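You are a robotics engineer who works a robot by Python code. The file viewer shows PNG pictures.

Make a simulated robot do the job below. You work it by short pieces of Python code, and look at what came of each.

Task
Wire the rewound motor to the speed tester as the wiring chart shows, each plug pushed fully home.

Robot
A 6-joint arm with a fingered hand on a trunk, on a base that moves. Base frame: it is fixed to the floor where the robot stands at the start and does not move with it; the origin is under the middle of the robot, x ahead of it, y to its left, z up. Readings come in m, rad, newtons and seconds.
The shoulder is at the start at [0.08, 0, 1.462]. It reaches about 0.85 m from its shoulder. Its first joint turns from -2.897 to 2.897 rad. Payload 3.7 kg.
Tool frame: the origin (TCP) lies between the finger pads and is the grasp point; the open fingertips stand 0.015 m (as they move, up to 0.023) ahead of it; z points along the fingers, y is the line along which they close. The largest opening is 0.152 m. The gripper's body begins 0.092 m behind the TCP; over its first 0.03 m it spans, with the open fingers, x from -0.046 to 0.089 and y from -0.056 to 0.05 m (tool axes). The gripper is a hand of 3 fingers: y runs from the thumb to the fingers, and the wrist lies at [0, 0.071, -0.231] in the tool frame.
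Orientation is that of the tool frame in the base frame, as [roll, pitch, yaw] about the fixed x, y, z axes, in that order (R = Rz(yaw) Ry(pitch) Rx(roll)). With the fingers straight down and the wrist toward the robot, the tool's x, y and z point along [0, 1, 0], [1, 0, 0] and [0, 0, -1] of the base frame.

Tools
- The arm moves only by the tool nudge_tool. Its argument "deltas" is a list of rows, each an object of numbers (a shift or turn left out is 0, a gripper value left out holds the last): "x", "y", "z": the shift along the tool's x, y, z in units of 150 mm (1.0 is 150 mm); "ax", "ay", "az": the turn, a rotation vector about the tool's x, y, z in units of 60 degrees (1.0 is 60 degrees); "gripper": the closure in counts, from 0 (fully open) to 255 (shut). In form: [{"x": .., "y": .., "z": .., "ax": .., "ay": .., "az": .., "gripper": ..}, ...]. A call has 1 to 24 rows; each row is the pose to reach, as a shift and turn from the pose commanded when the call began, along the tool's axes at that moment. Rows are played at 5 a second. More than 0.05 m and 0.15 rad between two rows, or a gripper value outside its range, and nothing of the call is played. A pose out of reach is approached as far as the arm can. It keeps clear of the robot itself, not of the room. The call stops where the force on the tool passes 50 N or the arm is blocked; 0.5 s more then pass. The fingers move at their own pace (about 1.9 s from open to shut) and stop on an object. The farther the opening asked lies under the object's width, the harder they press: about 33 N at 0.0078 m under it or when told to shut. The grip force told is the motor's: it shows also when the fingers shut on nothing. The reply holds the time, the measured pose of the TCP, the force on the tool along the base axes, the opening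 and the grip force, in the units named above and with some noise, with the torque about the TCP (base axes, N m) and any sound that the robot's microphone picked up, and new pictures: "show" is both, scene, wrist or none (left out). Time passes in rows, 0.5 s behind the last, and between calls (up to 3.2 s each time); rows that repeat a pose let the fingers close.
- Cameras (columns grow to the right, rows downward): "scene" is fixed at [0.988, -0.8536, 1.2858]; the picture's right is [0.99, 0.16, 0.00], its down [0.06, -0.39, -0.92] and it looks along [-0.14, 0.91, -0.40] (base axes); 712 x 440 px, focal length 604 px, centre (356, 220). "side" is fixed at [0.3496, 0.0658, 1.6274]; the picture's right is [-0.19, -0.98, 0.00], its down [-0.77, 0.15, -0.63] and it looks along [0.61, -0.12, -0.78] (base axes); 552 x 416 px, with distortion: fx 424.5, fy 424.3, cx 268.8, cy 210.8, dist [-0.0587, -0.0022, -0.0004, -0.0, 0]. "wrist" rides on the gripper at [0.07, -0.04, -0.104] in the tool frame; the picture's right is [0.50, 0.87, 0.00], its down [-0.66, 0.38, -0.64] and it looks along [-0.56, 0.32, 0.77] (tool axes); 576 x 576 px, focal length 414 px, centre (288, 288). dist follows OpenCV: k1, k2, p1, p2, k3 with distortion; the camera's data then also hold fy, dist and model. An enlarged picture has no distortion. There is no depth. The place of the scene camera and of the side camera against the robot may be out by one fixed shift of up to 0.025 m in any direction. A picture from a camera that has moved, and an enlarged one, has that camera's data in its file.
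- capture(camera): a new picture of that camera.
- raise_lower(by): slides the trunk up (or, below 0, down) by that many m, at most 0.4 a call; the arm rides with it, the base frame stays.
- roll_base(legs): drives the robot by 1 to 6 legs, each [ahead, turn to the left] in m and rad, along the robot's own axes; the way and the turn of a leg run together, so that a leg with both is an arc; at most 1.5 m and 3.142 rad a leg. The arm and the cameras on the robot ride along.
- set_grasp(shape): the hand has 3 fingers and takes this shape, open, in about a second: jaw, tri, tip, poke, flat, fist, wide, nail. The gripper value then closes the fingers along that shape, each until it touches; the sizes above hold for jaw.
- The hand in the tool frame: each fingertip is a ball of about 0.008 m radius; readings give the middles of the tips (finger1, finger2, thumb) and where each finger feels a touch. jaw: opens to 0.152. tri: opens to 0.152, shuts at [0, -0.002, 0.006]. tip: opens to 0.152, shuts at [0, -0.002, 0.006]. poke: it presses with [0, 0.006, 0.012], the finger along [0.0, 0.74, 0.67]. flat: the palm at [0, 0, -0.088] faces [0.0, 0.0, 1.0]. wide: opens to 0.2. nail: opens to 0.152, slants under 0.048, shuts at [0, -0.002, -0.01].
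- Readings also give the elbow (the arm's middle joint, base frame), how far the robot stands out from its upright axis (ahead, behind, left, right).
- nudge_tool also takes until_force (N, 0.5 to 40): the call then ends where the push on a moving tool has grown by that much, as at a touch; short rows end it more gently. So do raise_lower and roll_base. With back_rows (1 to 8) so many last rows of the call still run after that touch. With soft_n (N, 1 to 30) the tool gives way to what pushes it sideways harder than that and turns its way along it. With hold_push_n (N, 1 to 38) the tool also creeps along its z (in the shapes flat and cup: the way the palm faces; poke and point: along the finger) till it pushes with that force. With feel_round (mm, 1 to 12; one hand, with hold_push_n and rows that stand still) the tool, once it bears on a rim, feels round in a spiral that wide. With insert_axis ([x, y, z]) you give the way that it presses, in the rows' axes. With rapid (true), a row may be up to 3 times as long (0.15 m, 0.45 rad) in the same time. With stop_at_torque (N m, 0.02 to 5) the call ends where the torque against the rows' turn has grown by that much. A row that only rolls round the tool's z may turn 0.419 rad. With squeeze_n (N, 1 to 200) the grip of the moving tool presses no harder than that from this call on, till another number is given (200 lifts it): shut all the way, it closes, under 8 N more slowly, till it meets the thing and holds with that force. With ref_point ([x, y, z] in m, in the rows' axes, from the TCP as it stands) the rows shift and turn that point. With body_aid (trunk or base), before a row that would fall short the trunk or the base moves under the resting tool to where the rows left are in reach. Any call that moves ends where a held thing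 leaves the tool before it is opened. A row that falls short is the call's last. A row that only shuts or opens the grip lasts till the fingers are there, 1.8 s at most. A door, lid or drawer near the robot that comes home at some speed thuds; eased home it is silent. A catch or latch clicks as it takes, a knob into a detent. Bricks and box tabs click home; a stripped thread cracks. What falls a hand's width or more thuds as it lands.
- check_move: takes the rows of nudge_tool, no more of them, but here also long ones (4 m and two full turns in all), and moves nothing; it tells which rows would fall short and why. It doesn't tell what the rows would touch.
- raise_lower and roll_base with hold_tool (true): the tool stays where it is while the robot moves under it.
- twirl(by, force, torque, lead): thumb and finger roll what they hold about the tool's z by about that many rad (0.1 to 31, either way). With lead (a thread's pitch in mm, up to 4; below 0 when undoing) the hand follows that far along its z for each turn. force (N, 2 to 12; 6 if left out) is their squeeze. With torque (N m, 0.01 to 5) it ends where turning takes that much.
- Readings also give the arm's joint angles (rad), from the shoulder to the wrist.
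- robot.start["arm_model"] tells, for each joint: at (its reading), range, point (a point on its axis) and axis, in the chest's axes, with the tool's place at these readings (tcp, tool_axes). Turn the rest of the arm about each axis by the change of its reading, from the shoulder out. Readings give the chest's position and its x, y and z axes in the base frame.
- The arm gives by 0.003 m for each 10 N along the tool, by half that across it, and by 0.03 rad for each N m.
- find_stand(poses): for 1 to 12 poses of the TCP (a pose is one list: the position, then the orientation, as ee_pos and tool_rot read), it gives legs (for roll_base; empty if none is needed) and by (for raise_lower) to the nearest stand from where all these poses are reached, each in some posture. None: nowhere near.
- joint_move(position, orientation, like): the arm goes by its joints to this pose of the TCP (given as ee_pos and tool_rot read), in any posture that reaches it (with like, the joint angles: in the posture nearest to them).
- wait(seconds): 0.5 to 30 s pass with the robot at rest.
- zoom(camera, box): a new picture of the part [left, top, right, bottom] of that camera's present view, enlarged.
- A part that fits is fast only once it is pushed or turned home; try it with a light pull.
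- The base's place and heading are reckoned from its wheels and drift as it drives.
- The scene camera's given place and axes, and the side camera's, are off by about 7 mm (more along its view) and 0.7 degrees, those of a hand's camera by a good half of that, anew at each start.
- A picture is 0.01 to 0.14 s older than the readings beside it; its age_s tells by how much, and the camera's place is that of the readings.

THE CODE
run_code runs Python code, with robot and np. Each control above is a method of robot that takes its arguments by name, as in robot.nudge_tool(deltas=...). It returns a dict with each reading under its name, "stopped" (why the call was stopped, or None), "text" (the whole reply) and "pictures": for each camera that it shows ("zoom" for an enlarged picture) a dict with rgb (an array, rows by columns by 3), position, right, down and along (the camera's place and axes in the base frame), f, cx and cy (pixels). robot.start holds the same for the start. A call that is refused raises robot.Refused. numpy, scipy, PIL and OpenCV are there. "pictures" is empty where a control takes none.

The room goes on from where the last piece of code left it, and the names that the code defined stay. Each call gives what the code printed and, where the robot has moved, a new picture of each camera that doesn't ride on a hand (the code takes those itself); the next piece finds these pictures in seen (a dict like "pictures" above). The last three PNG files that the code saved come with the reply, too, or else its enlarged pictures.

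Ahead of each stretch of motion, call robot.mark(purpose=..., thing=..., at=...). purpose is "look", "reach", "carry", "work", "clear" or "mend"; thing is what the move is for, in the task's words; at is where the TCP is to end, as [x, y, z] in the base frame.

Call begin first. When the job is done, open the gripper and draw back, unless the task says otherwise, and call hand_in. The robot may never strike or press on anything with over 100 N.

Request:
begin()

```text
The code runs in /workdir/runs/start0.
time: 0.0
ee_pos: [0.4638, -0.1884, 0.9003]
tool_rot: [-3.141, 0.001, 1.57]
wrist_force: [0.1, 1.0, 0.1]
wrist_torque: [-0.03, 0.0, 0.03]
gripper_width: 0.1518
gripper_force: 0.1
shape: jaw
fingertips: [[0.0735, 0.0419, 0.0062], [-0.0731, 0.0419, 0.006], [0.0003, -0.0839, 0.0061]]
joint angles: [0.394, 0.681, 0.0, 0.684, -0.276, -2.011, -0.428]
elbow: [0.3027, -0.0959, 1.2196]
trunk travel left (down, up): [-0.822, 0.018]
robot x, y, heading: [-0.0028, 0.0026, 0.003]
stands out: [0.593, 0.268, 0.304, 0.304]
chest position: [-0.0004, 0.0001, 1.462]
chest axes: [[1.0, 0.0, 0.0], [0.0, 1.0, 0.0001], [0.0, -0.0001, 1.0]]
at 0 s; pictures: scene, side
```

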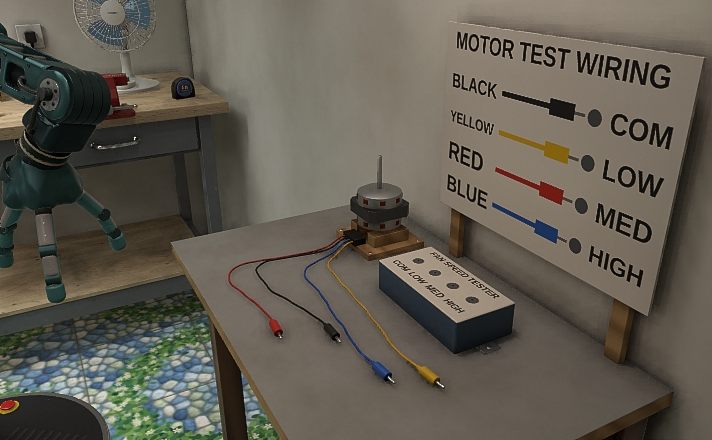

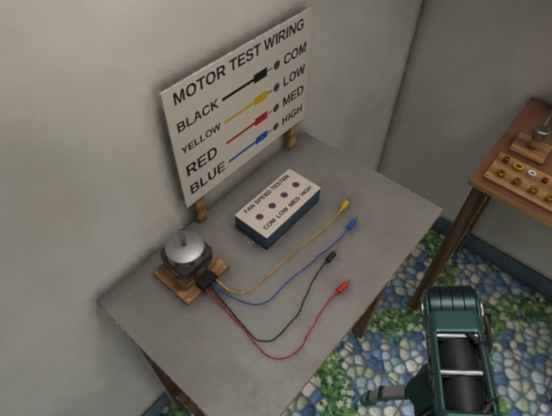

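```python
import numpy as np, json
from PIL import Image
print(robot.start.keys())
for k,v in robot.start.items():
    if k not in('pictures','text'): print(k, v)
for k,v in robot.start['pictures'].items():
    print(k,{a:(b if a!='rgb' else b.shape) for a,b in v.items()})
z1=robot.zoom(camera='scene',box=[360,230,530,370])
z2=robot.zoom(camera='scene',box=[255,300,455,410])
z3=robot.zoom(camera='side',box=[220,155,370,305])
for z in (z1,z2,z3):
    print({a:(b if a!='rgb' else b.shape) for a,b in z['pictures']['zoom'].items()})
```

```text
dict_keys(['stopped', 'text', 'time', 'ee_pos', 'tool_rot', 'wrist_force', 'wrist_torque', 'gripper_width', 'gripper_force', 'shape', 'fingertips', 'joint angles', 'elbow', 'trunk travel left (down, up)', 'robot x, y, heading', 'stands out', 'chest position', 'chest axes', 'pictures', 'arm_model'])
stopped None
time 0.0
ee_pos [0.4638, -0.1884, 0.9003]
tool_rot [-3.141, 0.001, 1.57]
wrist_force [0.1, 1.0, 0.1]
wrist_torque [-0.03, 0.0, 0.03]
gripper_width 0.1518
gripper_force 0.1
shape jaw
fingertips [[0.0735, 0.0419, 0.0062], [-0.0731, 0.0419, 0.006], [0.0003, -0.0839, 0.0061]]
joint angles [0.394, 0.681, 0.0, 0.684, -0.276, -2.011, -0.428]
elbow [0.3027, -0.0959, 1.2196]
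trunk travel left (down, up) [-0.822, 0.018]
robot x, y, heading [-0.0028, 0.0026, 0.003]
stands out [0.593, 0.268, 0.304, 0.304]
chest position [-0.0004, 0.0001, 1.462]
chest axes [[1.0, 0.0, 0.0], [0.0, 1.0, 0.0001], [0.0, -0.0001, 1.0]]
arm_model {'at': [0.39357, 0.68103, 0.0, 0.68487, -0.27594, -2.0101, -0.42778], 'range': [[-2.86234, 2.86234], [-1.15192, 2.16421], [0.0, 0.0], [0.03491, 2.56563], [-2.86234, 2.86234], [-2.00713, 0.95993], [-3.00197, 3.00197]], 'point': [[0.0799, 0.0001, 0.0983], [0.08, 0.0001, 0.0001], [0.1395, -0.0246, -0.0795], [0.3036, -0.0928, -0.243], [0.3727, -0.1215, -0.2944], [0.5336, -0.1883, -0.3306], [0.4886, -0.1883, -0.3842]], 'axis': [[0.0, -0.0001, -1.0], [-0.3835, -0.9235, 0.0001], [0.0, 0.0, 0.0], [-0.3835, -0.9235, 0.0001], [0.9042, -0.3755, -0.2035], [-0.3178, -0.9099, 0.2668], [-0.6428, -0.0001, -0.7661]], 'slides': [False, False, False, False, False, False, False], 'tcp': [0.4629, -0.1883, -0.5612], 'tool_axes': [[0.0, 1.0, -0.0001], [1.0, 0.0, 0.0], [0.0, -0.0001, -1.0]]}
scene {'position': array([ 0.988 , -0.8536,  1.2858]), 'right': array([0.9875, 0.1576, 0.    ]), 'down': array([ 0.0629, -0.3945, -0.9168]), 'along': array([-0.1445,  0.9053, -0.3994]), 'f': 604.4, 'cx': 356.0, 'cy': 220.0, 'age_s': 0.037, 'rgb': (440, 712, 3)}
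wrist {'position': array([ 0.4208, -0.1196,  1.0039]), 'right': array([0.8657, 0.5006, 0.0017]), 'down': array([ 0.3825, -0.6637,  0.6428]), 'along': array([ 0.3229, -0.5559, -0.766 ]), 'f': 414.5, 'cx': 288.0, 'cy': 288.0, 'age_s': 0.041, 'rgb': (576, 576, 3)}
side {'position': array([0.3496, 0.0658, 1.6274]), 'right': array([-0.1893, -0.9819,  0.    ]), 'down': array([-0.766 ,  0.1476, -0.6257]), 'along': array([ 0.6144, -0.1184, -0.7801]), 'f': 424.5, 'cx': 268.8, 'cy': 210.8, 'fy': 424.3, 'dist': array([-0.0587, -0.0022, -0.0004, -0.    ,  0.    ]), 'model': 'radial', 'age_s': 0.036, 'rgb': (416, 552, 3)}
{'position': array([ 0.988 , -0.8536,  1.2858]), 'right': array([0.9875, 0.1576, 0.    ]), 'down': array([ 0.0629, -0.3945, -0.9168]), 'along': array([-0.1445,  0.9053, -0.3994]), 'f': 1899.7, 'cx': 76.3, 'cy': -31.4, 'age_s': 0.037, 'rgb': (440, 712, 3)}
{'position': array([ 0.988 , -0.8536,  1.2858]), 'right': array([0.9875, 0.1576, 0.    ]), 'down': array([ 0.0629, -0.3945, -0.9168]), 'along': array([-0.1445,  0.9053, -0.3994]), 'f': 2151.8, 'cx': 359.6, 'cy': -260.6, 'age_s': 0.037, 'rgb': (440, 712, 3)}
{'position': array([0.3496, 0.0658, 1.6274]), 'right': array([-0.1893, -0.9819,  0.    ]), 'down': array([-0.766 ,  0.1476, -0.6257]), 'along': array([ 0.6144, -0.1184, -0.7801]), 'f': 1173.6, 'cx': 202.7, 'cy': 154.8, 'age_s': 0.036, 'rgb': (417, 552, 3)}
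at 0 s; pictures: 002_zoom.png, 003_zoom.png, 004_zoom.png
```

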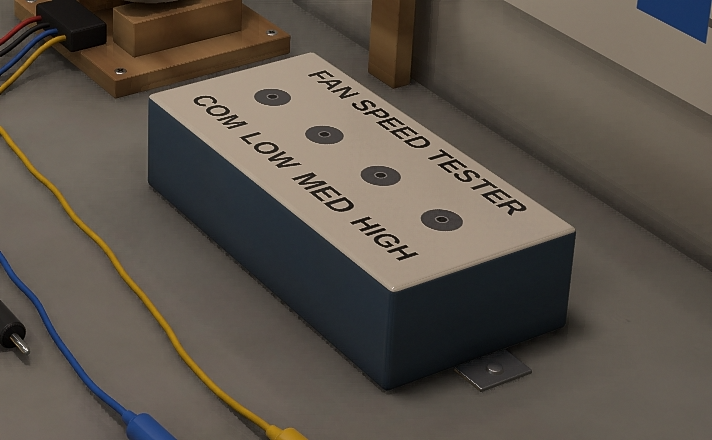

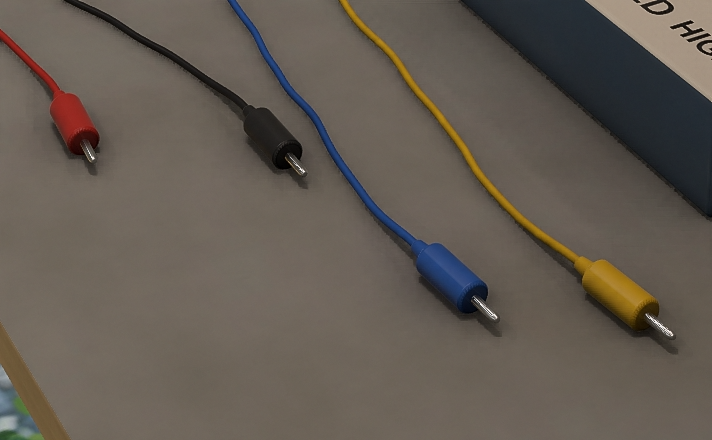

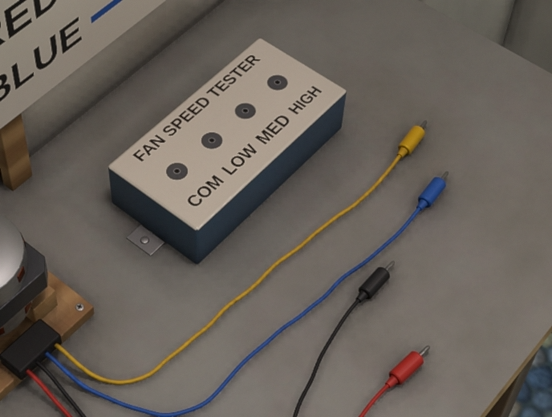

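```python
import cv2
from scipy.spatial.transform import Rotation as Rot
np.set_printoptions(precision=4,suppress=True)
def ray(c,u,v):
    if 'dist' in c:
        K=np.array([[c['f'],0,c['cx']],[0,c['fy'],c['cy']],[0,0,1]])
        x,y=cv2.undistortPoints(np.array([[[u,v]]],float),K,np.array(c['dist']))[0,0]
    else: x,y=(u-c['cx'])/c['f'],(v-c['cy'])/c['f']
    d=x*np.array(c['right'])+y*np.array(c['down'])+np.array(c['along'])
    return np.array(c['position']),d/np.linalg.norm(d)
def proj(c,p):
    q=np.array(p)-c['position']; z=q@c['along']
    return np.array([c['cx']+c['f']*(q@c['right'])/z,c['cy']+c['f']*(q@c['down'])/z])
def tri(*rays):
    A=np.zeros((3,3));b=np.zeros(3)
    for o,d in rays:
        M=np.eye(3)-np.outer(d,d);A+=M;b+=M@o
    p=np.linalg.solve(A,b)
    return p,[np.linalg.norm(np.cross(p-o,d)) for o,d in rays]
def onz(r,z):
    o,d=r; return o+d*(z-o[2])/d[2]
def Z(cam,box): return robot.zoom(camera=cam,box=box)['pictures']['zoom']
def save(c,name,s=1):
    im=Image.fromarray(np.asarray(c['rgb'] if isinstance(c,dict) else c).astype('uint8'))
    if s!=1: im=im.resize((int(im.width*s),int(im.height*s)),Image.LANCZOS)
    im.save(name)
sA=Z('side',[230,165,322,234]); sB=Z('side',[300,185,392,254]); sC=Z('side',[295,237,387,306])
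```

```text
at 0 s; pictures: 005_zoom.png, 006_zoom.png, 007_zoom.png
```

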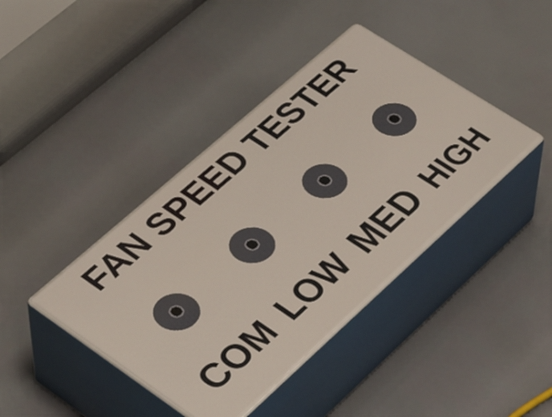

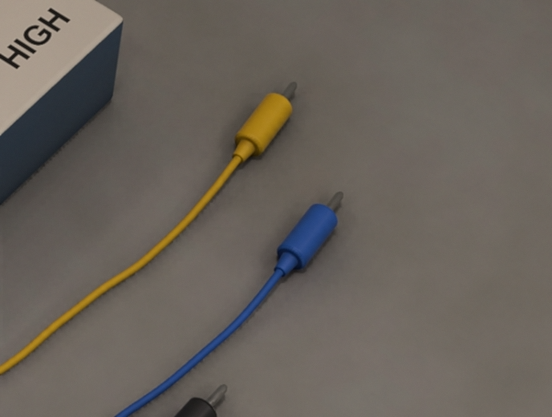

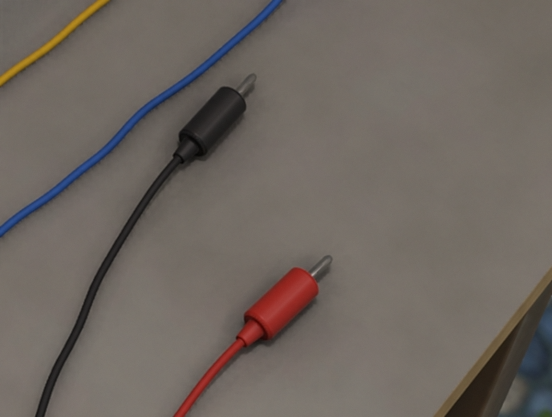

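```python
cA=Z('scene',[385,245,504,318]); cB=Z('scene',[350,340,469,413]); cC=Z('scene',[250,295,369,368])
```

```text
at 0 s; pictures: 008_zoom.png, 009_zoom.png, 010_zoom.png
```

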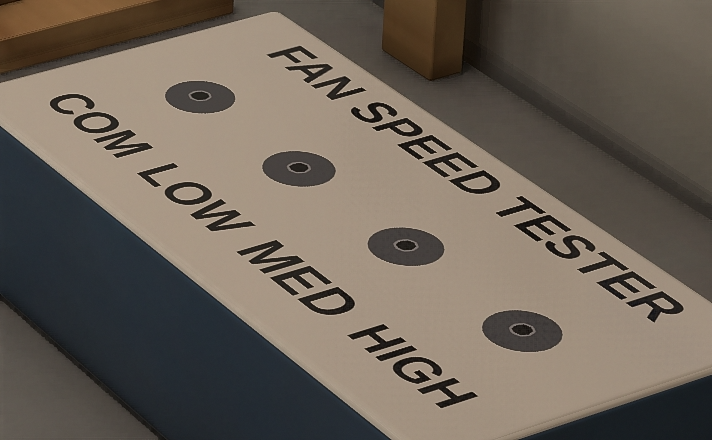

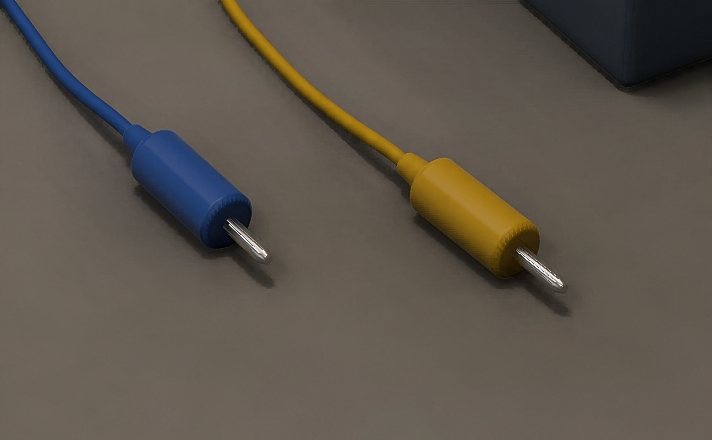

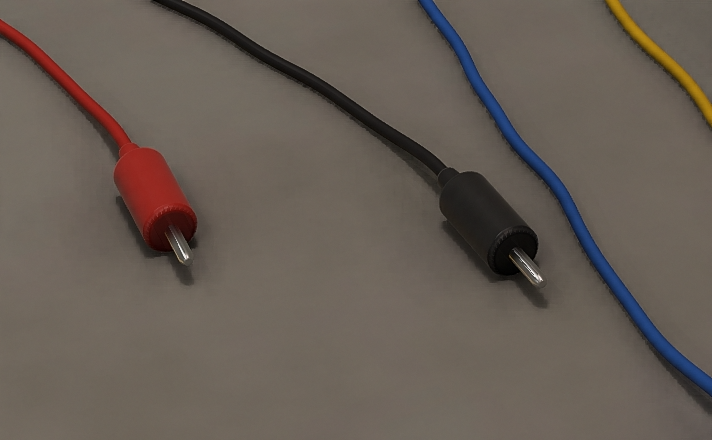

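```python
S=robot.start['pictures']
pairs={
'COM':((sA,176.5,311.5),(cA,200.5,96)),
'LOW':((sA,252,244.5),(cA,299,167.5)),
'MED':((sA,324.5,180.5),(cA,406,245.5)),
'HIGH':((sA,394.5,119),(cA,522.5,330)),
'ytip':((sB,295,83),(cB,566,290)),
'yrear':((sB,239,158),(cB,400,160)),
'btip':((sB,341,193),(cB,269,261)),
'brear':((sB,281,270),(cB,128,130)),
'ktip':((sC,254,75),(cC,543,285)),
'krear':((sC,179,159),(cC,443,172)),
'rtip':((sC,330,257),(cC,188,263)),
'rrear':((sC,242,341),(cC,126,146)),
'boxc_far':((sA,357,24),(z1['pictures']['zoom'],576,231)),
'boxc_H':((sA,544,139),(z1['pictures']['zoom'],394,290)),
'boxc_C':((sA,28,302),(cA,275,12)),
'tab1':((S['side'],97,301),(S['scene'],400,197)),
'tab2':((S['side'],442,209),(S['scene'],330,440)),
'shaft':((S['side'],180,229),(S['scene'],380,156)),
'chartTR':((S['side'],311,8),(S['scene'],705,57)),
'chartTL':((S['side'],161,92),(S['scene'],450,22)),
'chartBL':((S['side'],187,206),(S['scene'],441,200)),
'chartBR':((S['side'],305,117),(S['scene'],649,316)),
}
P={}
for k,(a,b) in pairs.items():
    p,e=tri(ray(*a),ray(*b));P[k]=p;print(k,p,np.round(e,4))
for c in 'ybkr':
    d=P[c+'tip']-P[c+'rear'];print(c,np.linalg.norm(d),np.degrees(np.arctan2(d[1],d[0])))
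save(S['wrist'],'w0.png');save(S['scene'],'s0.png',2);save(S['side'],'d0.png',2)
```

```text
COM [ 0.9493 -0.0257  0.856 ] [0.0043 0.0043]
LOW [ 0.976  -0.0608  0.8565] [0.0041 0.0041]
MED [ 1.0026 -0.0959  0.8568] [0.0039 0.0039]
HIGH [ 1.0293 -0.131   0.8572] [0.0038 0.0038]
ytip [ 0.9974 -0.2648  0.8118] [0.0042 0.0042]
yrear [ 0.962  -0.2292  0.8126] [0.0042 0.0042]
btip [ 0.9376 -0.265   0.8114] [0.0046 0.0046]
brear [ 0.9039 -0.2285  0.8127] [0.0046 0.0046]
ktip [ 0.8569 -0.1909  0.8103] [0.0052 0.0052]
krear [ 0.8254 -0.1516  0.8113] [0.0056 0.0056]
rtip [ 0.7752 -0.1947  0.8099] [0.0059 0.0059]
rrear [ 0.748  -0.1526  0.8112] [0.0062 0.0062]
boxc_far [ 1.0863 -0.1284  0.8555] [0.0035 0.0035]
boxc_H [ 1.0088 -0.1884  0.856 ] [0.0043 0.0043]
boxc_C [0.966  0.0296 0.8545] [0.0043 0.0043]
tab1 [0.8657 0.3695 0.7879] [0.0295 0.0295]
tab2 [ 0.8859 -0.4386  0.8736] [0.0126 0.0126]
shaft [0.8663 0.1449 0.9652] [0.0058 0.0058]
chartTR [ 1.2307 -0.1975  1.1942] [0.0012 0.0012]
chartTL [0.9779 0.1311 1.1947] [0.0012 0.0012]
chartBL [0.9775 0.1326 0.8964] [0.0033 0.0033]
chartBR [ 1.2299 -0.2024  0.8967] [0.0034 0.0034]
y 0.05023399287644738 -45.168310861843835
b 0.04972011641611585 -47.27641603583638
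k 0.050317905437569886 -51.36263158455863
r 0.0501551543396563 -57.17867065654523
at 0 s; pictures: w0.png, s0.png, d0.png
```

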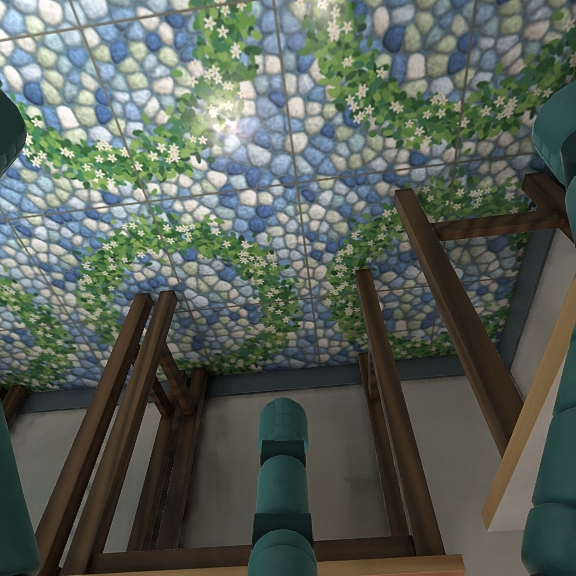

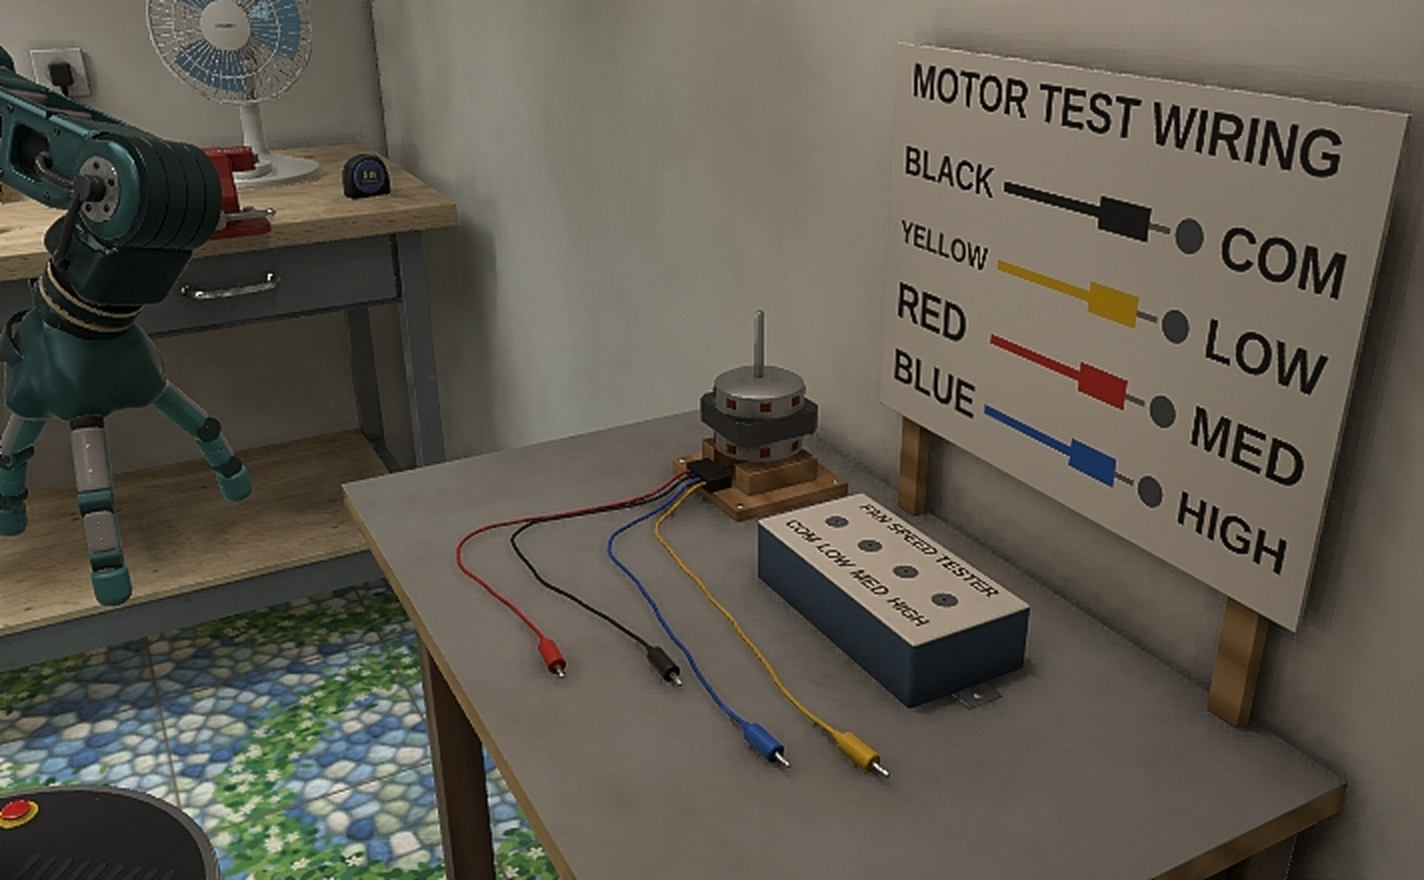

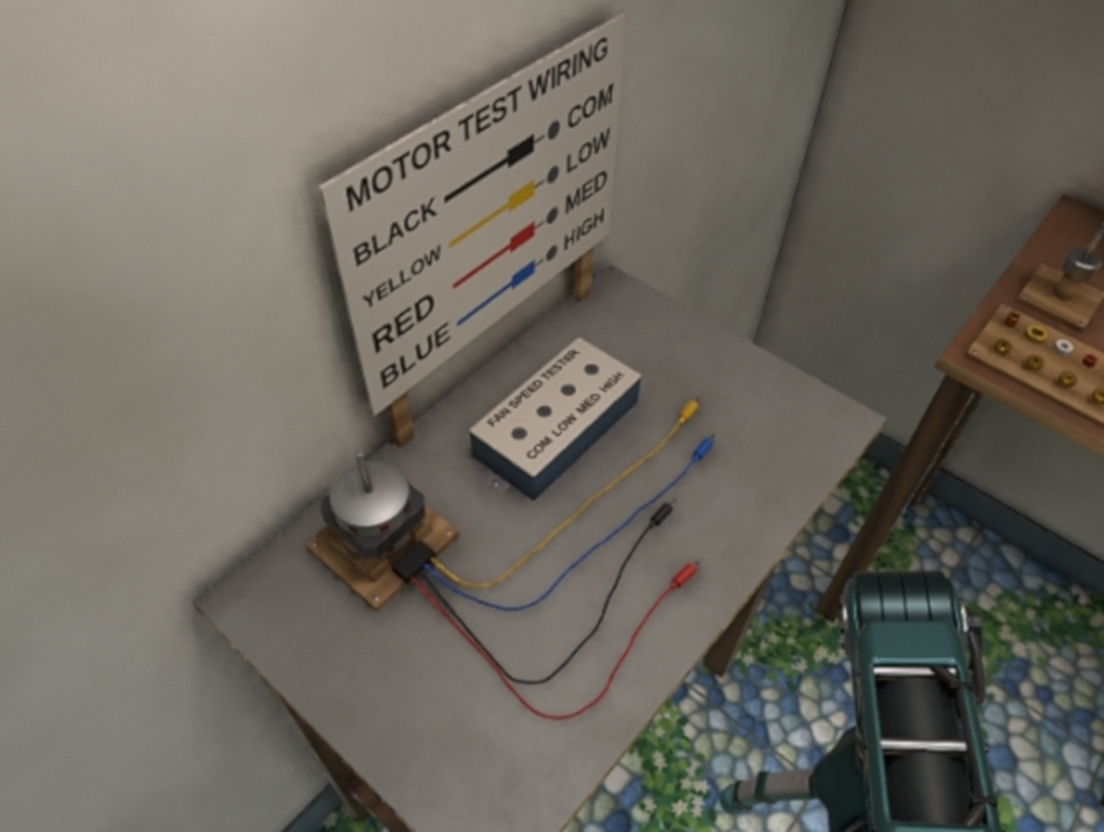

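```python
import time
h1=Z('scene',[0,130,200,310]); h2=Z('side',[340,280,520,416]); h3=Z('scene',[405,355,455,395])
print(robot.start['text'])
```

```text
time: 0.0
ee_pos: [0.4638, -0.1884, 0.9003]
tool_rot: [-3.141, 0.001, 1.57]
wrist_force: [0.1, 1.0, 0.1]
wrist_torque: [-0.03, 0.0, 0.03]
gripper_width: 0.1518
gripper_force: 0.1
shape: jaw
fingertips: [[0.0735, 0.0419, 0.0062], [-0.0731, 0.0419, 0.006], [0.0003, -0.0839, 0.0061]]
joint angles: [0.394, 0.681, 0.0, 0.684, -0.276, -2.011, -0.428]
elbow: [0.3027, -0.0959, 1.2196]
trunk travel left (down, up): [-0.822, 0.018]
robot x, y, heading: [-0.0028, 0.0026, 0.003]
stands out: [0.593, 0.268, 0.304, 0.304]
chest position: [-0.0004, 0.0001, 1.462]
chest axes: [[1.0, 0.0, 0.0], [0.0, 1.0, 0.0001], [0.0, -0.0001, 1.0]]
at 0 s; pictures: 011_zoom.png, 012_zoom.png, 013_zoom.png
```

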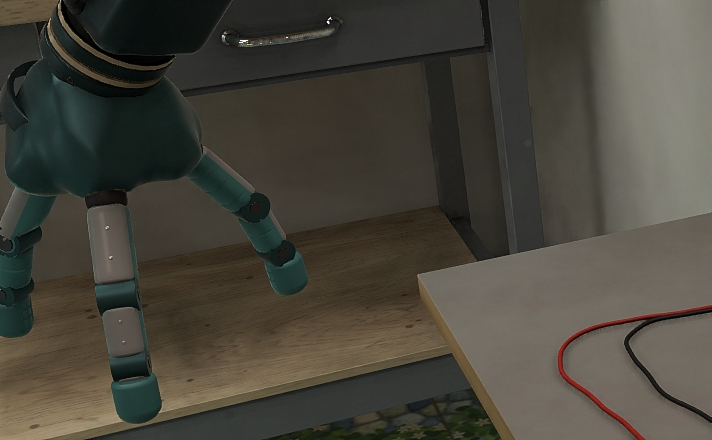

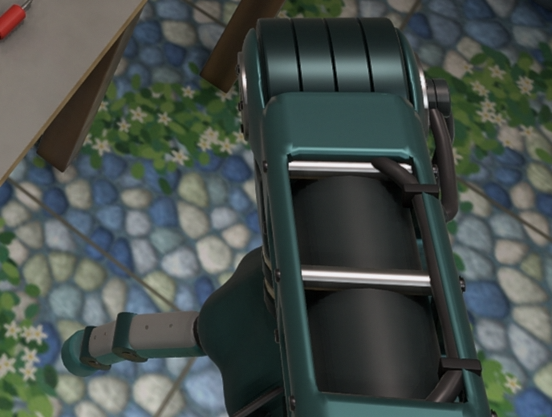

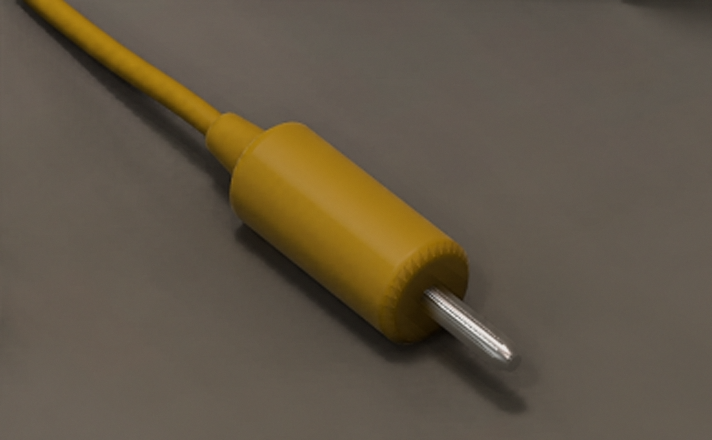

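```python
def basis(a):
    a=a/np.linalg.norm(a); e=np.cross(a,[0,0,1.]) if abs(a[2])<.9 else np.cross(a,[1.,0,0]); e/=np.linalg.norm(e); return a,e,np.cross(a,e)
def circ(c,a,r,n=48):
    a,e,f=basis(np.array(a,float)); t=np.linspace(0,2*np.pi,n); return c+r*(np.outer(np.cos(t),e)+np.outer(np.sin(t),f))
def draw(img,cam,pts,col=(0,255,0),s=1):
    q=np.array([proj(cam,p) for p in pts])*s+(s-1)/2
    cv2.polylines(img,[np.round(q*16).astype(np.int32)],False,col,1,cv2.LINE_AA,4)
def drawplug(img,cam,tip,a,Lp=.015,Lb=.028,R=.0075,Ls=.007,s=1):
    a=np.array(a)/np.linalg.norm(a)
    for d,r in((0.001,.002),(Lp,.002),(Lp,R),(Lp+Lb,R),(Lp+Lb+Ls,.003)):
        draw(img,cam,circ(tip-a*d,a,r),s=s)
def up(c,s=1):
    im=np.asarray(c['rgb']).astype('uint8')
    return cv2.resize(im,None,fx=s,fy=s,interpolation=cv2.INTER_CUBIC) if s!=1 else im.copy()
sY=Z('side',[330,193,362,217])
ims=[]
for cam,t,r in((h3,(517,364),(216,125)),(sY,None,None)):
    if t is None:
        t=proj(sY,onz(ray(sB,295.5,82.5),.812)); r=proj(sY,onz(ray(sB,239,158),.812))
    T=onz(ray(cam,*t),.812); Rr=onz(ray(cam,*r),.812); print(np.linalg.norm(T-Rr))
    im=up(cam,2); drawplug(im,cam,T,T-Rr,s=2); ims.append(im)
save(ims[0],'a.png');save(ims[1],'b.png')
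```

```text
0.050881391468548566
0.04972700975128189
at 0 s; pictures: a.png, b.png
```

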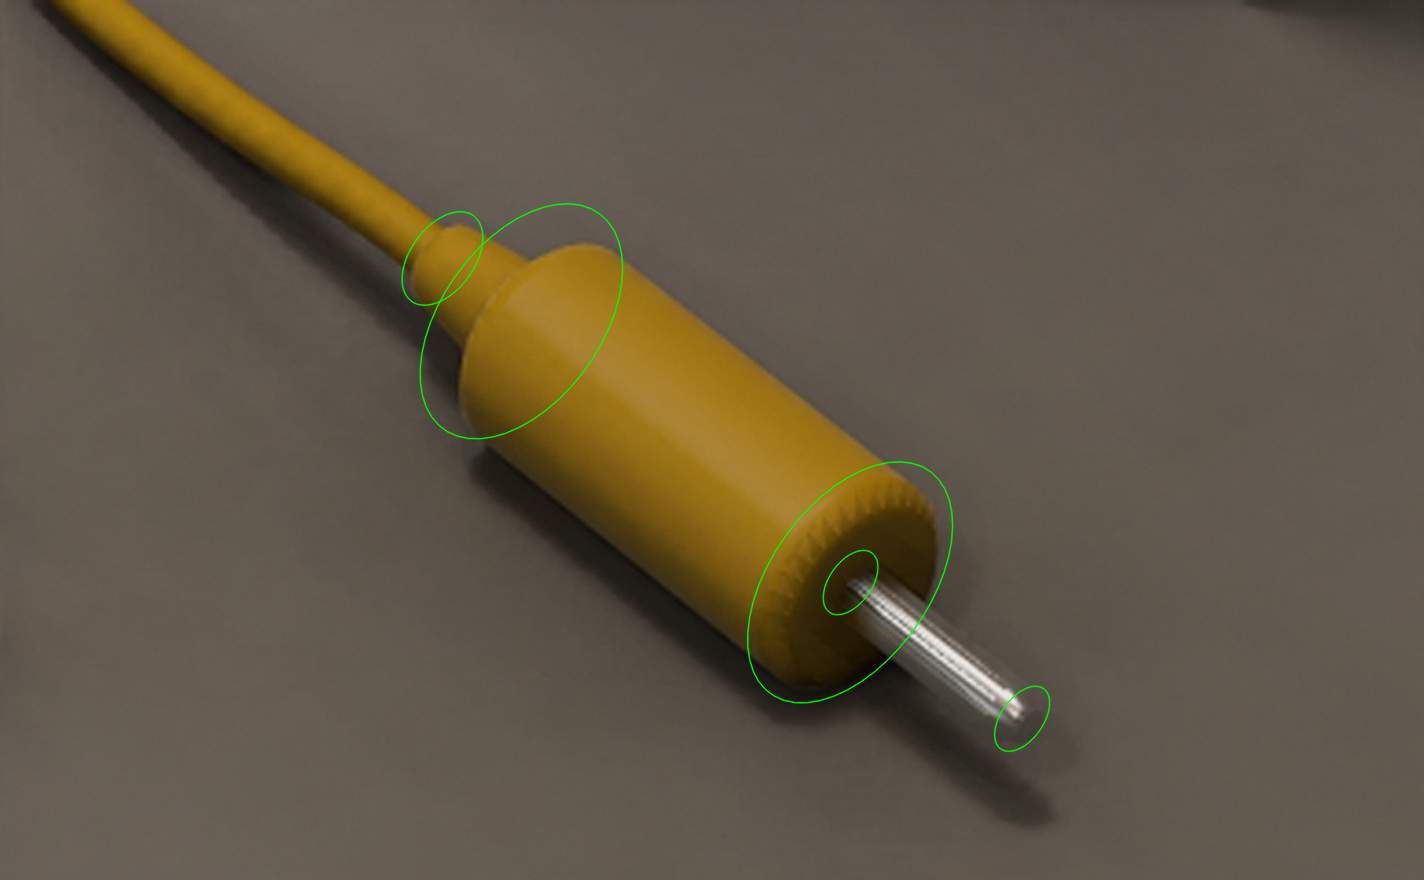

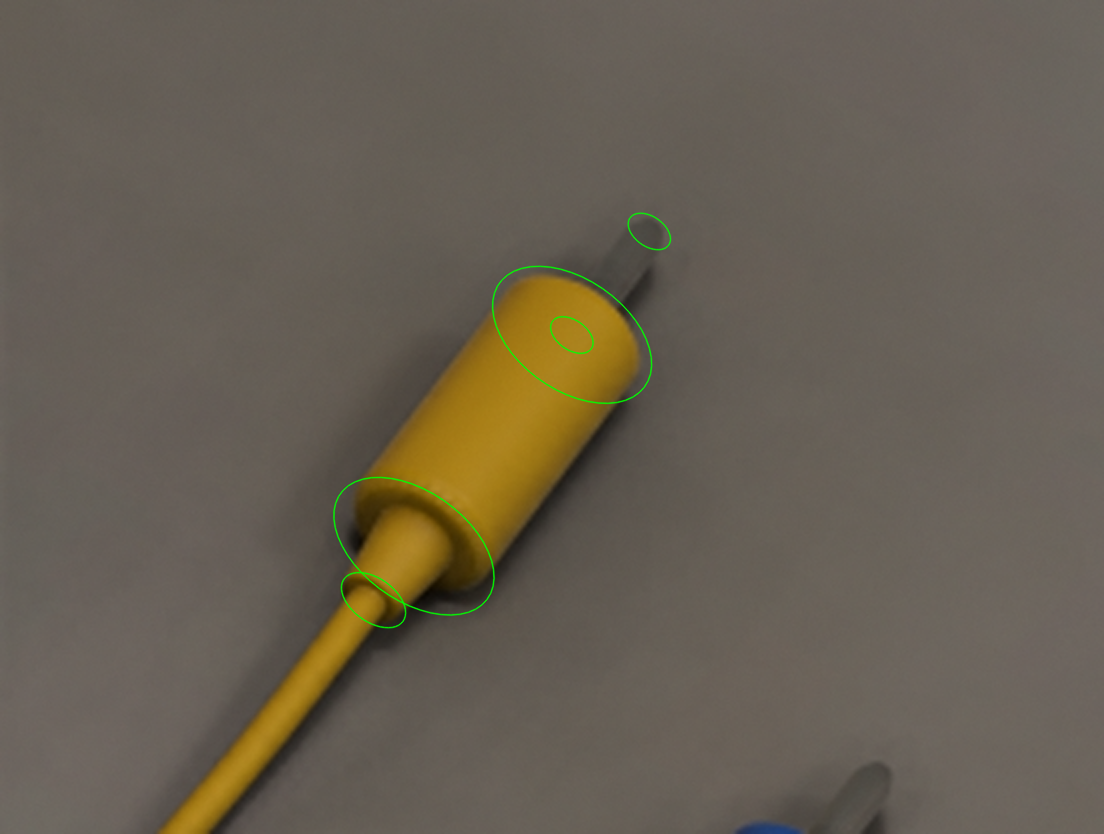

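```python
ZT=0.804
for n_,c,uv in [('FL',S['scene'],(171.5,242)),('BR',S['scene'],(673,392)),('FRs',S['side'],(442.5,208.5)),('BLs',S['side'],(97,302)),('BRs',S['side'],(304,132.5)),('edge',S['scene'],(287,439)),('edge_s',S['side'],(277,415)),('block',S['side'],(207,283)),('t2 corner',S['side'],(469,182))]:
    print(n_,onz(ray(c,*uv),ZT))
print('leg foot',onz(ray(S['side'],357,336),0),'t2 leg',onz(ray(S['side'],412,307),0))
W0=S['wrist']
print('wrist legs',[onz(ray(W0,*uv),0) for uv in [(143,294),(167,292),(403,190),(363,270),(536,178)]])
u=(P['HIGH']-P['COM']);u[2]=0;u/=np.linalg.norm(u);n=np.array([-u[1],u[0],0]);print(u,n,np.degrees(np.arctan2(n[1],n[0])))
AM=robot.start['arm_model']
idx=[0,1,3,4,5,6]
q0=np.array(AM['at'])[idx];RNG=np.array(AM['range'])[idx];PT=np.array(AM['point'])[idx];AX=np.array(AM['axis'])[idx];AX/=np.linalg.norm(AX,axis=1)[:,None]
R0=np.array(AM['tool_axes']).T;T0=np.array(AM['tcp'])
def fk(q,allpts=False):
    R=np.eye(3);t=np.zeros(3);pts=[];axs=[]
    for i in range(6):
        pts.append(R@PT[i]+t);axs.append(R@AX[i])
        Ri=Rot.from_rotvec(AX[i]*(q[i]-q0[i])).as_matrix()
        t=t+R@(PT[i]-Ri@PT[i]);R=R@Ri
    if allpts: return R@T0+t,R@R0,np.array(pts),np.array(axs)
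    return R@T0+t,R@R0
def ik(p,R,qi,it=60):
    q=np.array(qi,float)
    for _ in range(it):
        pp,RR,pts,axs=fk(q,True)
        e=np.r_[p-pp,0.3*Rot.from_matrix(R@RR.T).as_rotvec()]
        if np.linalg.norm(e)<1e-5:break
        J=np.vstack([np.cross(axs,pp-pts).T,0.3*axs.T])
        dq=J.T@np.linalg.solve(J@J.T+1e-5*np.eye(6),e)
        m=np.abs(dq).max()
        if m>.4:dq*=.4/m
        q=np.clip(q+dq,RNG[:,0],RNG[:,1])
    return q,np.linalg.norm(e)
print(fk(q0), fk(np.zeros(6),True))
```

```text
FL [0.4941 0.0847 0.804 ]
BR [ 1.2735 -0.2146  0.804 ]
FRs [ 0.9224 -0.4908  0.804 ]
BLs [0.8214 0.35   0.804 ]
BRs [ 1.2671 -0.2159  0.804 ]
edge [ 0.8336 -0.3634  0.804 ]
edge_s [0.529  0.0161 0.804 ]
block [0.8243 0.1124 0.804 ]
t2 corner [ 0.9936 -0.6023  0.804 ]
leg foot [ 0.9338 -0.406   0.    ] t2 leg [ 1.0094 -0.673   0.    ]
wrist legs [array([ 0.4547, -1.1014,  0.    ]), array([ 0.5183, -1.055 ,  0.    ]), array([ 0.938 , -0.4042,  0.    ]), array([ 1.0064, -0.6718,  0.    ]), array([ 1.2141, -0.2057,  0.    ])]
[ 0.6048 -0.7964  0.    ] [0.7964 0.6048 0.    ] 37.21368425652986
(array([ 0.4629, -0.1883, -0.5612]), array([[ 0.    ,  1.    ,  0.    ],
       [ 1.    ,  0.    , -0.0001],
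       [-0.0001,  0.    , -1.    ]])) (array([ 0.174 ,  0.0001, -0.825 ]), array([[ 0.0001,  0.7661,  0.6428],
       [ 1.    , -0.    , -0.0001],
       [-0.    ,  0.6428, -0.7661]]), array([[ 0.0799,  0.0001,  0.0983],
       [ 0.08  ,  0.0001,  0.0001],
       [ 0.115 ,  0.0001, -0.3412],
       [ 0.0799,  0.0001, -0.4249],
       [ 0.0799,  0.0001, -0.6029],
       [ 0.0799,  0.0001, -0.6729]]), array([[ 0.    , -0.0001, -1.    ],
       [-0.    , -1.    ,  0.0001],
       [-0.    , -1.    ,  0.0001],
       [-0.0001, -0.0001, -1.    ],
       [-0.0001, -1.    ,  0.0001],
       [-0.    , -0.0001, -1.    ]]))
at 0 s; pictures: none, as the robot has not moved
```

```python
UP=np.array([0,0,1.])
PINCH=np.array([0,0.0087,0.006])
def Rpick(a,th):
    a=np.array([a[0],a[1],0.]);a/=np.linalg.norm(a)
    z=-UP*np.cos(th)+a*np.sin(th); y=-UP*np.sin(th)-a*np.cos(th)
    return np.column_stack([np.cross(y,z),y,z])
def Rins(h,thp):   # h: horizontal direction of the thumb/palm side
    z=-UP*np.sin(thp)-h*np.cos(thp); y=UP*np.cos(thp)-h*np.sin(thp)
    return np.column_stack([np.cross(y,z),y,z])
def Rz(a): return Rot.from_euler('z',a).as_matrix()
def poses(psi,th=np.radians(45),thp=np.radians(55)):
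    L=[]
    for c,s in zip('kyrb',['COM','LOW','MED','HIGH']):
        a=P[c+'tip']-P[c+'rear'];a[2]=0;a/=np.linalg.norm(a)
        R=Rpick(a,th);p=P[c+'tip']-a*.036;L.append((c,p-R@PINCH,R))
        R=Rins(Rz(psi)@u,thp);p=P[s]+UP*.022;L.append((s,p-R@PINCH,R))
    return L
def solveall(L,bx,by,hd,cz,seed):
    out=[];q=seed
    for nm,p,R in L:
        pl=Rz(-hd)@(p-np.array([bx,by,cz]));Rl=Rz(-hd)@R
        best=None
        for s in ([q] if not out else [q])+[seed]:
            qq,e=ik(pl,Rl,s)
            if e<1e-3: best=(qq,e);break
        if best is None: best=(qq,e)
        q=best[0];out.append(best)
    return out
res=[]
seed=np.array([0,.6,1.0,0,-1.2,0])
for psi in (0,-30,-60,-90):
  L=poses(np.radians(psi))
  for bu in (.45,.55,.65):
    for bn in (.08,.13):
      for cz in (1.15,1.25,1.35):
        for hd in (37,):
          b=bu*u+bn*n
          o=solveall(L,b[0],b[1],np.radians(hd),cz,seed)
          Q=np.array([x[0] for x in o]);e=max(x[1] for x in o)
          if e<1e-3:
            m=np.minimum(Q-RNG[:,0],RNG[:,1]-Q).min(0)
            res.append((m.min(),psi,bu,bn,cz,hd,Q))
res.sort(key=lambda r:-r[0])
for r in res[:14]: print(np.round(r[0],2),r[1:6])
print(res[0][6])
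```

```text
0.15 (-60, 0.45, 0.13, 1.35, 37)
0.1 (-90, 0.45, 0.13, 1.35, 37)
[[-0.0807  0.2039  1.1558 -1.4745 -1.6033 -1.3558]
 [ 0.3845  0.6322  1.1171 -0.0708 -1.8023 -0.9263]
 [ 0.2912  0.4272  0.8105 -1.629  -1.1382 -1.2438]
 [ 0.4642  0.7057  0.9788 -0.0739 -1.7319 -1.0017]
 [-0.2353  0.0895  1.3073 -1.4262 -1.8572 -1.3622]
 [ 0.5379  0.8095  0.7736 -0.0764 -1.6253 -1.0678]
 [ 0.2244  0.2382  1.1111 -1.5546 -1.2357 -1.3662]
 [ 0.6058  1.0642  0.2246 -0.0815 -1.3262 -1.1117]]
at 0 s; pictures: none, as the robot has not moved
```

```python
def margin(Q):
    m=np.minimum(Q-RNG[:,0],RNG[:,1]-Q); m[:,2]-=0.25
    return m.min()
res=[];t0=time.time()
for psi in (-30,-60,-90):
  L=poses(np.radians(psi))
  for su in (.42,.5,.58,.66):
    for sn in (.16,.2,.24):
      for cz in (1.27,1.31,1.35,1.39):
          b=su*u+sn*n
          o=solveall(L,b[0]-.08,b[1],0,cz,seed)
          Q=np.array([x[0] for x in o]);e=max(x[1] for x in o)
          if e<1e-3: res.append((margin(Q),psi,su,sn,cz,Q))
res.sort(key=lambda r:-r[0])
for r in res[:24]: print(np.round(r[0],2),r[1:5])
print(res[0][5],time.time()-t0)
```

```text
0.2 (-90, 0.42, 0.24, 1.39)
0.17 (-60, 0.42, 0.24, 1.35)
0.16 (-90, 0.42, 0.2, 1.35)
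0.06 (-90, 0.42, 0.24, 1.35)
0.04 (-90, 0.5, 0.16, 1.31)
0.03 (-60, 0.42, 0.24, 1.31)
0.03 (-60, 0.5, 0.16, 1.27)
0.02 (-60, 0.5, 0.2, 1.35)
0.02 (-90, 0.5, 0.2, 1.35)
0.02 (-90, 0.42, 0.2, 1.31)
0.02 (-90, 0.42, 0.16, 1.27)
0.01 (-60, 0.42, 0.2, 1.27)
0.01 (-60, 0.5, 0.24, 1.39)
0.01 (-90, 0.5, 0.24, 1.39)
0.0 (-60, 0.5, 0.2, 1.31)
[[-0.6393  0.1575  1.0548 -1.5012 -1.5074 -1.2158]
 [-0.2513  0.4735  1.25   -0.0347 -1.8038 -0.4048]
 [-0.2578  0.4717  0.549  -1.7839 -1.0804 -0.9905]
 [-0.1648  0.5406  1.1347 -0.0413 -1.7523 -0.4906]
 [-0.8006  0.0287  1.2183 -1.4132 -1.7574 -1.2221]
 [-0.0855  0.6285  0.9753 -0.0469 -1.6774 -0.5672]
 [-0.3148  0.2316  0.9534 -1.6544 -1.1392 -1.1856]
 [-0.0133  0.7514  0.7388 -0.0518 -1.5604 -0.6339]] 41.08242225646973
at 0 s; pictures: none, as the robot has not moved
```

```python
def evalstand(su,sn,cz,psis=(-30,-60,-90),verbose=False):
    b=su*u+sn*n;bx,by=b[0]-.08,b[1];ms=[]
    def one(p,R,sd):
        q,e=ik(p-np.array([bx,by,cz]),R,sd,40)
        return (margin(q[None]) if e<1e-3 else -1),q
    for c,s in zip('kyrb',['COM','LOW','MED','HIGH']):
        a=P[c+'tip']-P[c+'rear'];a[2]=0;a/=np.linalg.norm(a)
        R=Rpick(a,np.radians(45));m,q=one(P[c+'tip']-a*.036-R@PINCH,R,[-.5,.2,1,-1.5,-1.5,-1.2]);ms.append(m)
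        if verbose:print(c,q,m)
        best=(-2,)
        for psi in psis:
            mm=[]
            for thp,dz in((48,.022),(65,.06)):
                R=Rins(Rz(np.radians(psi))@u,np.radians(thp));m,q=one(P[s]+UP*dz-R@PINCH,R,[-.1,.6,1,0,-1.7,-.6]);mm.append(m)
            if min(mm)>best[0]:best=(min(mm),psi,q)
        ms.append(best[0])
        if verbose:print(s,best)
    return np.array(ms)
res=[]
for su in (.38,.42,.46):
  for sn in (.18,.21,.24):
    for cz in (1.35,1.38,1.41):
        ms=evalstand(su,sn,cz);res.append((ms.min(),su,sn,cz,ms))
res.sort(key=lambda r:-r[0])
for r in res[:12]:print(np.round(r[0],2),r[1:4],np.round(r[4],2))
evalstand(*res[0][1:4],verbose=True)
for z in (.2,.25,.3,.35): print(z,[np.round(onz(ray(S['scene'],*uv),z),3) for uv in [(109,430),(85,404),(40,393),(8,405)]])
```

```text
0.16 (0.42, 0.24, 1.35) [0.49 0.17 0.66 0.22 0.23 0.16 0.88 0.28]
0.15 (0.42, 0.24, 1.38) [0.5  0.28 0.4  0.15 0.24 0.27 0.74 0.23]
0.14 (0.46, 0.21, 1.38) [0.39 0.26 0.2  0.18 0.14 0.3  0.64 0.26]
0.12 (0.38, 0.24, 1.35) [0.61 0.27 0.54 0.15 0.37 0.32 0.85 0.12]
0.12 (0.46, 0.21, 1.35) [0.38 0.21 0.55 0.13 0.12 0.17 0.75 0.2 ]
0.11 (0.46, 0.24, 1.38) [0.38 0.2  0.52 0.28 0.11 0.16 0.76 0.29]
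0.09 (0.46, 0.24, 1.35) [0.36 0.1  0.74 0.18 0.09 0.17 0.76 0.17]
0.03 (0.42, 0.21, 1.35) [0.49 0.18 0.44 0.16 0.24 0.24 0.78 0.03]
0.03 (0.46, 0.24, 1.41) [0.4  0.31 0.03 0.18 0.15 0.28 0.57 0.22]
-1.0 (0.38, 0.18, 1.35) [ 0.59  0.14 -1.   -1.    0.37 -1.    0.5  -1.  ]
-1.0 (0.38, 0.18, 1.38) [ 0.45  0.2  -1.   -1.    0.39 -1.    0.04 -1.  ]
-1.0 (0.38, 0.18, 1.41) [-1.   -1.   -1.   -1.    0.41 -1.   -1.   -1.  ]
k [-0.6393  0.1012  1.2942 -1.4909 -1.5212 -1.3987] 0.48597633790454653
COM (np.float64(0.17430500385442826), -30, array([-0.2312,  0.7634,  1.0507, -0.2697, -1.8328, -1.5332]))
y [-0.2578  0.3474  0.9443 -1.633  -1.0429 -1.2982] 0.6594247244635308
LOW (np.float64(0.22192200966331965), -30, array([-0.1571,  0.848 ,  0.8809, -0.2651, -1.7315, -1.5819]))
r [-0.8006 -0.0191  1.4361 -1.4471 -1.7813 -1.3938] 0.22587206413406014
MED (np.float64(0.1586878694542737), -60, array([-0.0977,  0.8485,  0.881 , -0.239 , -1.8484, -1.1275]))
b [-0.3148  0.1677  1.2108 -1.5641 -1.1318 -1.399 ] 0.875376623797443
HIGH (np.float64(0.27703054103278646), -60, array([-0.0314,  1.0001,  0.5619, -0.2387, -1.6701, -1.1526]))
0.2 [array([0.192, 0.211, 0.2  ]), array([0.079, 0.29 , 0.2  ]), array([-0.067,  0.311,  0.2  ]), array([-0.12 ,  0.254,  0.2  ])]
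0.25 [array([0.229, 0.162, 0.25 ]), array([0.121, 0.237, 0.25 ]), array([-0.018,  0.258,  0.25 ]), array([-0.069,  0.203,  0.25 ])]
0.3 [array([0.265, 0.113, 0.3  ]), array([0.163, 0.185, 0.3  ]), array([0.031, 0.204, 0.3  ]), array([-0.018,  0.152,  0.3  ])]
0.35 [array([0.302, 0.064, 0.35 ]), array([0.204, 0.132, 0.35 ]), array([0.079, 0.15 , 0.35 ]), array([0.033, 0.101, 0.35 ])]
at 0 s; pictures: none, as the robot has not moved
```

```python
from scipy.optimize import fsolve, least_squares
def drive(legs,s=(0,0,0)):
    x,y,h=s
    for L,t in legs:
        c=L if abs(t)<1e-6 else 2*L/t*np.sin(t/2)
        x+=c*np.cos(h+t/2);y+=c*np.sin(h+t/2);h+=t
    return np.array([x,y,h])
hd=np.radians(25);b=.45*u+.238*n-.08*np.array([np.cos(hd),np.sin(hd),0]);print(b)
f=lambda v:[[.09,-v[0]],[v[1],0],[.13,v[0]+hd]]
v=fsolve(lambda v:drive(f(v))[:2]-b[:2],[.7,.3]);legs=[[float(a),float(t)] for a,t in f(v)];print(legs)
end=b+Rz(hd)@np.array([.4638,-.1884,.9003])
robot.mark(purpose='reach',thing='black plug',at=[float(x) for x in end])
r=robot.roll_base(legs=legs);print(r['text'])
w1=robot.capture(camera='wrist')['pictures']['wrist'];save(w1,'w.png')
```

```text
[ 0.3892 -0.2482  0.    ]
[[0.09, -0.7959848615213563], [0.2693536533194551, 0.0], [0.13, 1.2323171745199386]]
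time: 7.1
ee_pos: [0.8856, -0.2392, 0.9009]
tool_rot: [-3.141, 0.0, 1.981]
wrist_force: [0.3, 0.4, 0.0]
wrist_torque: [-0.01, 0.0, 0.02]
gripper_width: 0.1518
gripper_force: 0.1
shape: jaw
fingertips: [[0.0735, 0.0419, 0.0062], [-0.0731, 0.0419, 0.006], [0.0003, -0.0839, 0.0061]]
joint angles: [0.393, 0.681, 0.0, 0.686, -0.276, -2.012, -0.428]
elbow: [0.7034, -0.2136, 1.2171]
trunk travel left (down, up): [-0.822, 0.018]
robot x, y, heading: [0.3861, -0.2511, 0.41]
stands out: [0.593, 0.268, 0.304, 0.304]
chest position: [0.3868, -0.2531, 1.4617]
chest axes: [[0.9171, 0.3987, 0.0006], [-0.3987, 0.9171, 0.0003], [-0.0004, -0.0005, 1.0]]
at 7 s; pictures: scene, side, w.png
```

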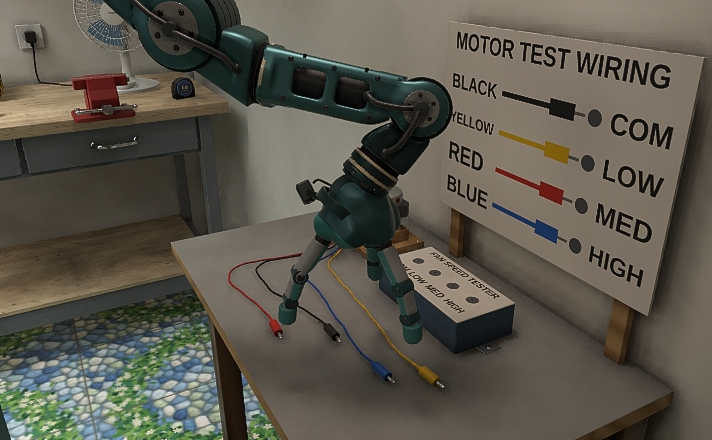

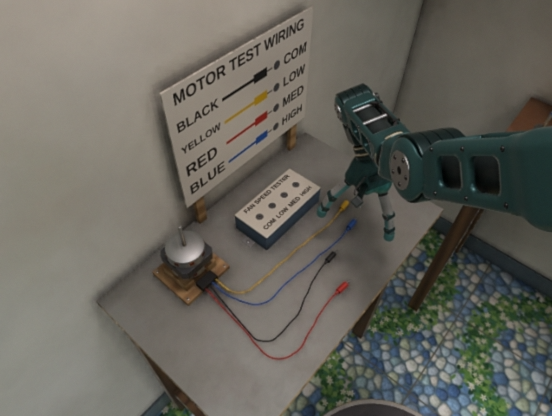

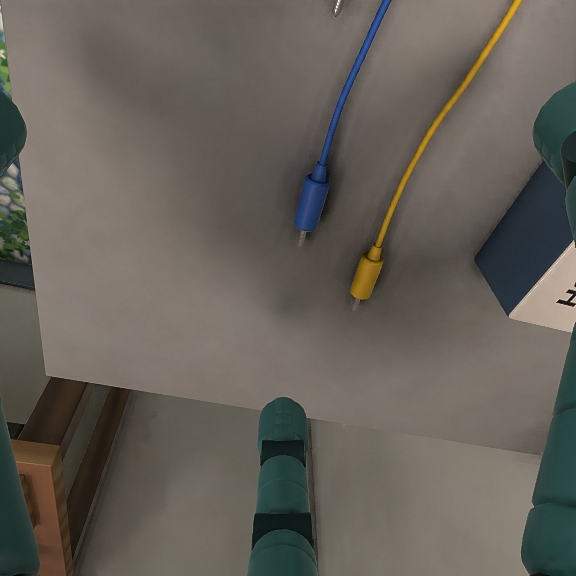

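```python
def pose(r): return np.array(r['ee_pos']),Rot.from_euler('xyz',r['tool_rot']).as_matrix()
r1=r
p1,R1=pose(r1)
tips1=[p1+R1@np.array(t) for t in r1['fingertips']]
hs=Z('scene',[265,245,445,356]);hd_=Z('side',[305,180,405,255]);w1z=Z('wrist',[250,150,420,320])
for cam,nm in((hs,'a.png'),(hd_,'b.png')):
    im=up(cam,2)
    for t in tips1:
        q=proj(cam,t);rad=cam['f']*.008/((t-cam['position'])@cam['along'])
        cv2.circle(im,tuple(np.round(q*2).astype(int)),int(rad*2),(0,255,0),1,cv2.LINE_AA);print(q,rad)
    save(im,nm)
im=up(w1z,2)
for c in 'yb': drawplug(im,w1z,P[c+'tip'],P[c+'tip']-P[c+'rear'],Lp=.0145,Lb=.027,R=.007,Ls=.0085,s=2)
save(im,'c.png')
print({k:v for k,v in w1.items() if k!='rgb'})
print(R1.T@(w1['position']-p1),R1.T@w1['right'],R1.T@w1['down'],R1.T@w1['along'])
```

```text
[413.8347 131.6124] 23.84810079422016
[554.3325 377.3858] 28.471215270463514
[ 71.2939 299.4507] 27.00677566557319
[ 84.9138 191.8875] 19.908903607787718
[355.2266  38.1308] 18.863686923519747
[438.8906 318.9997] 20.782145990174037
{'position': array([ 0.8213, -0.191 ,  1.0046]), 'right': array([0.5962, 0.8028, 0.0016]), 'down': array([ 0.6142, -0.4573,  0.6431]), 'along': array([ 0.517 , -0.3824, -0.7657]), 'f': 414.5, 'cx': 288.0, 'cy': 288.0, 'age_s': 0.041}
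[ 0.0698 -0.0398 -0.1037] [ 0.4984  0.8669 -0.0021] [-0.6643  0.3805 -0.6433] [-0.5569  0.3221  0.7655]
at 7 s; pictures: a.png, b.png, c.png
```

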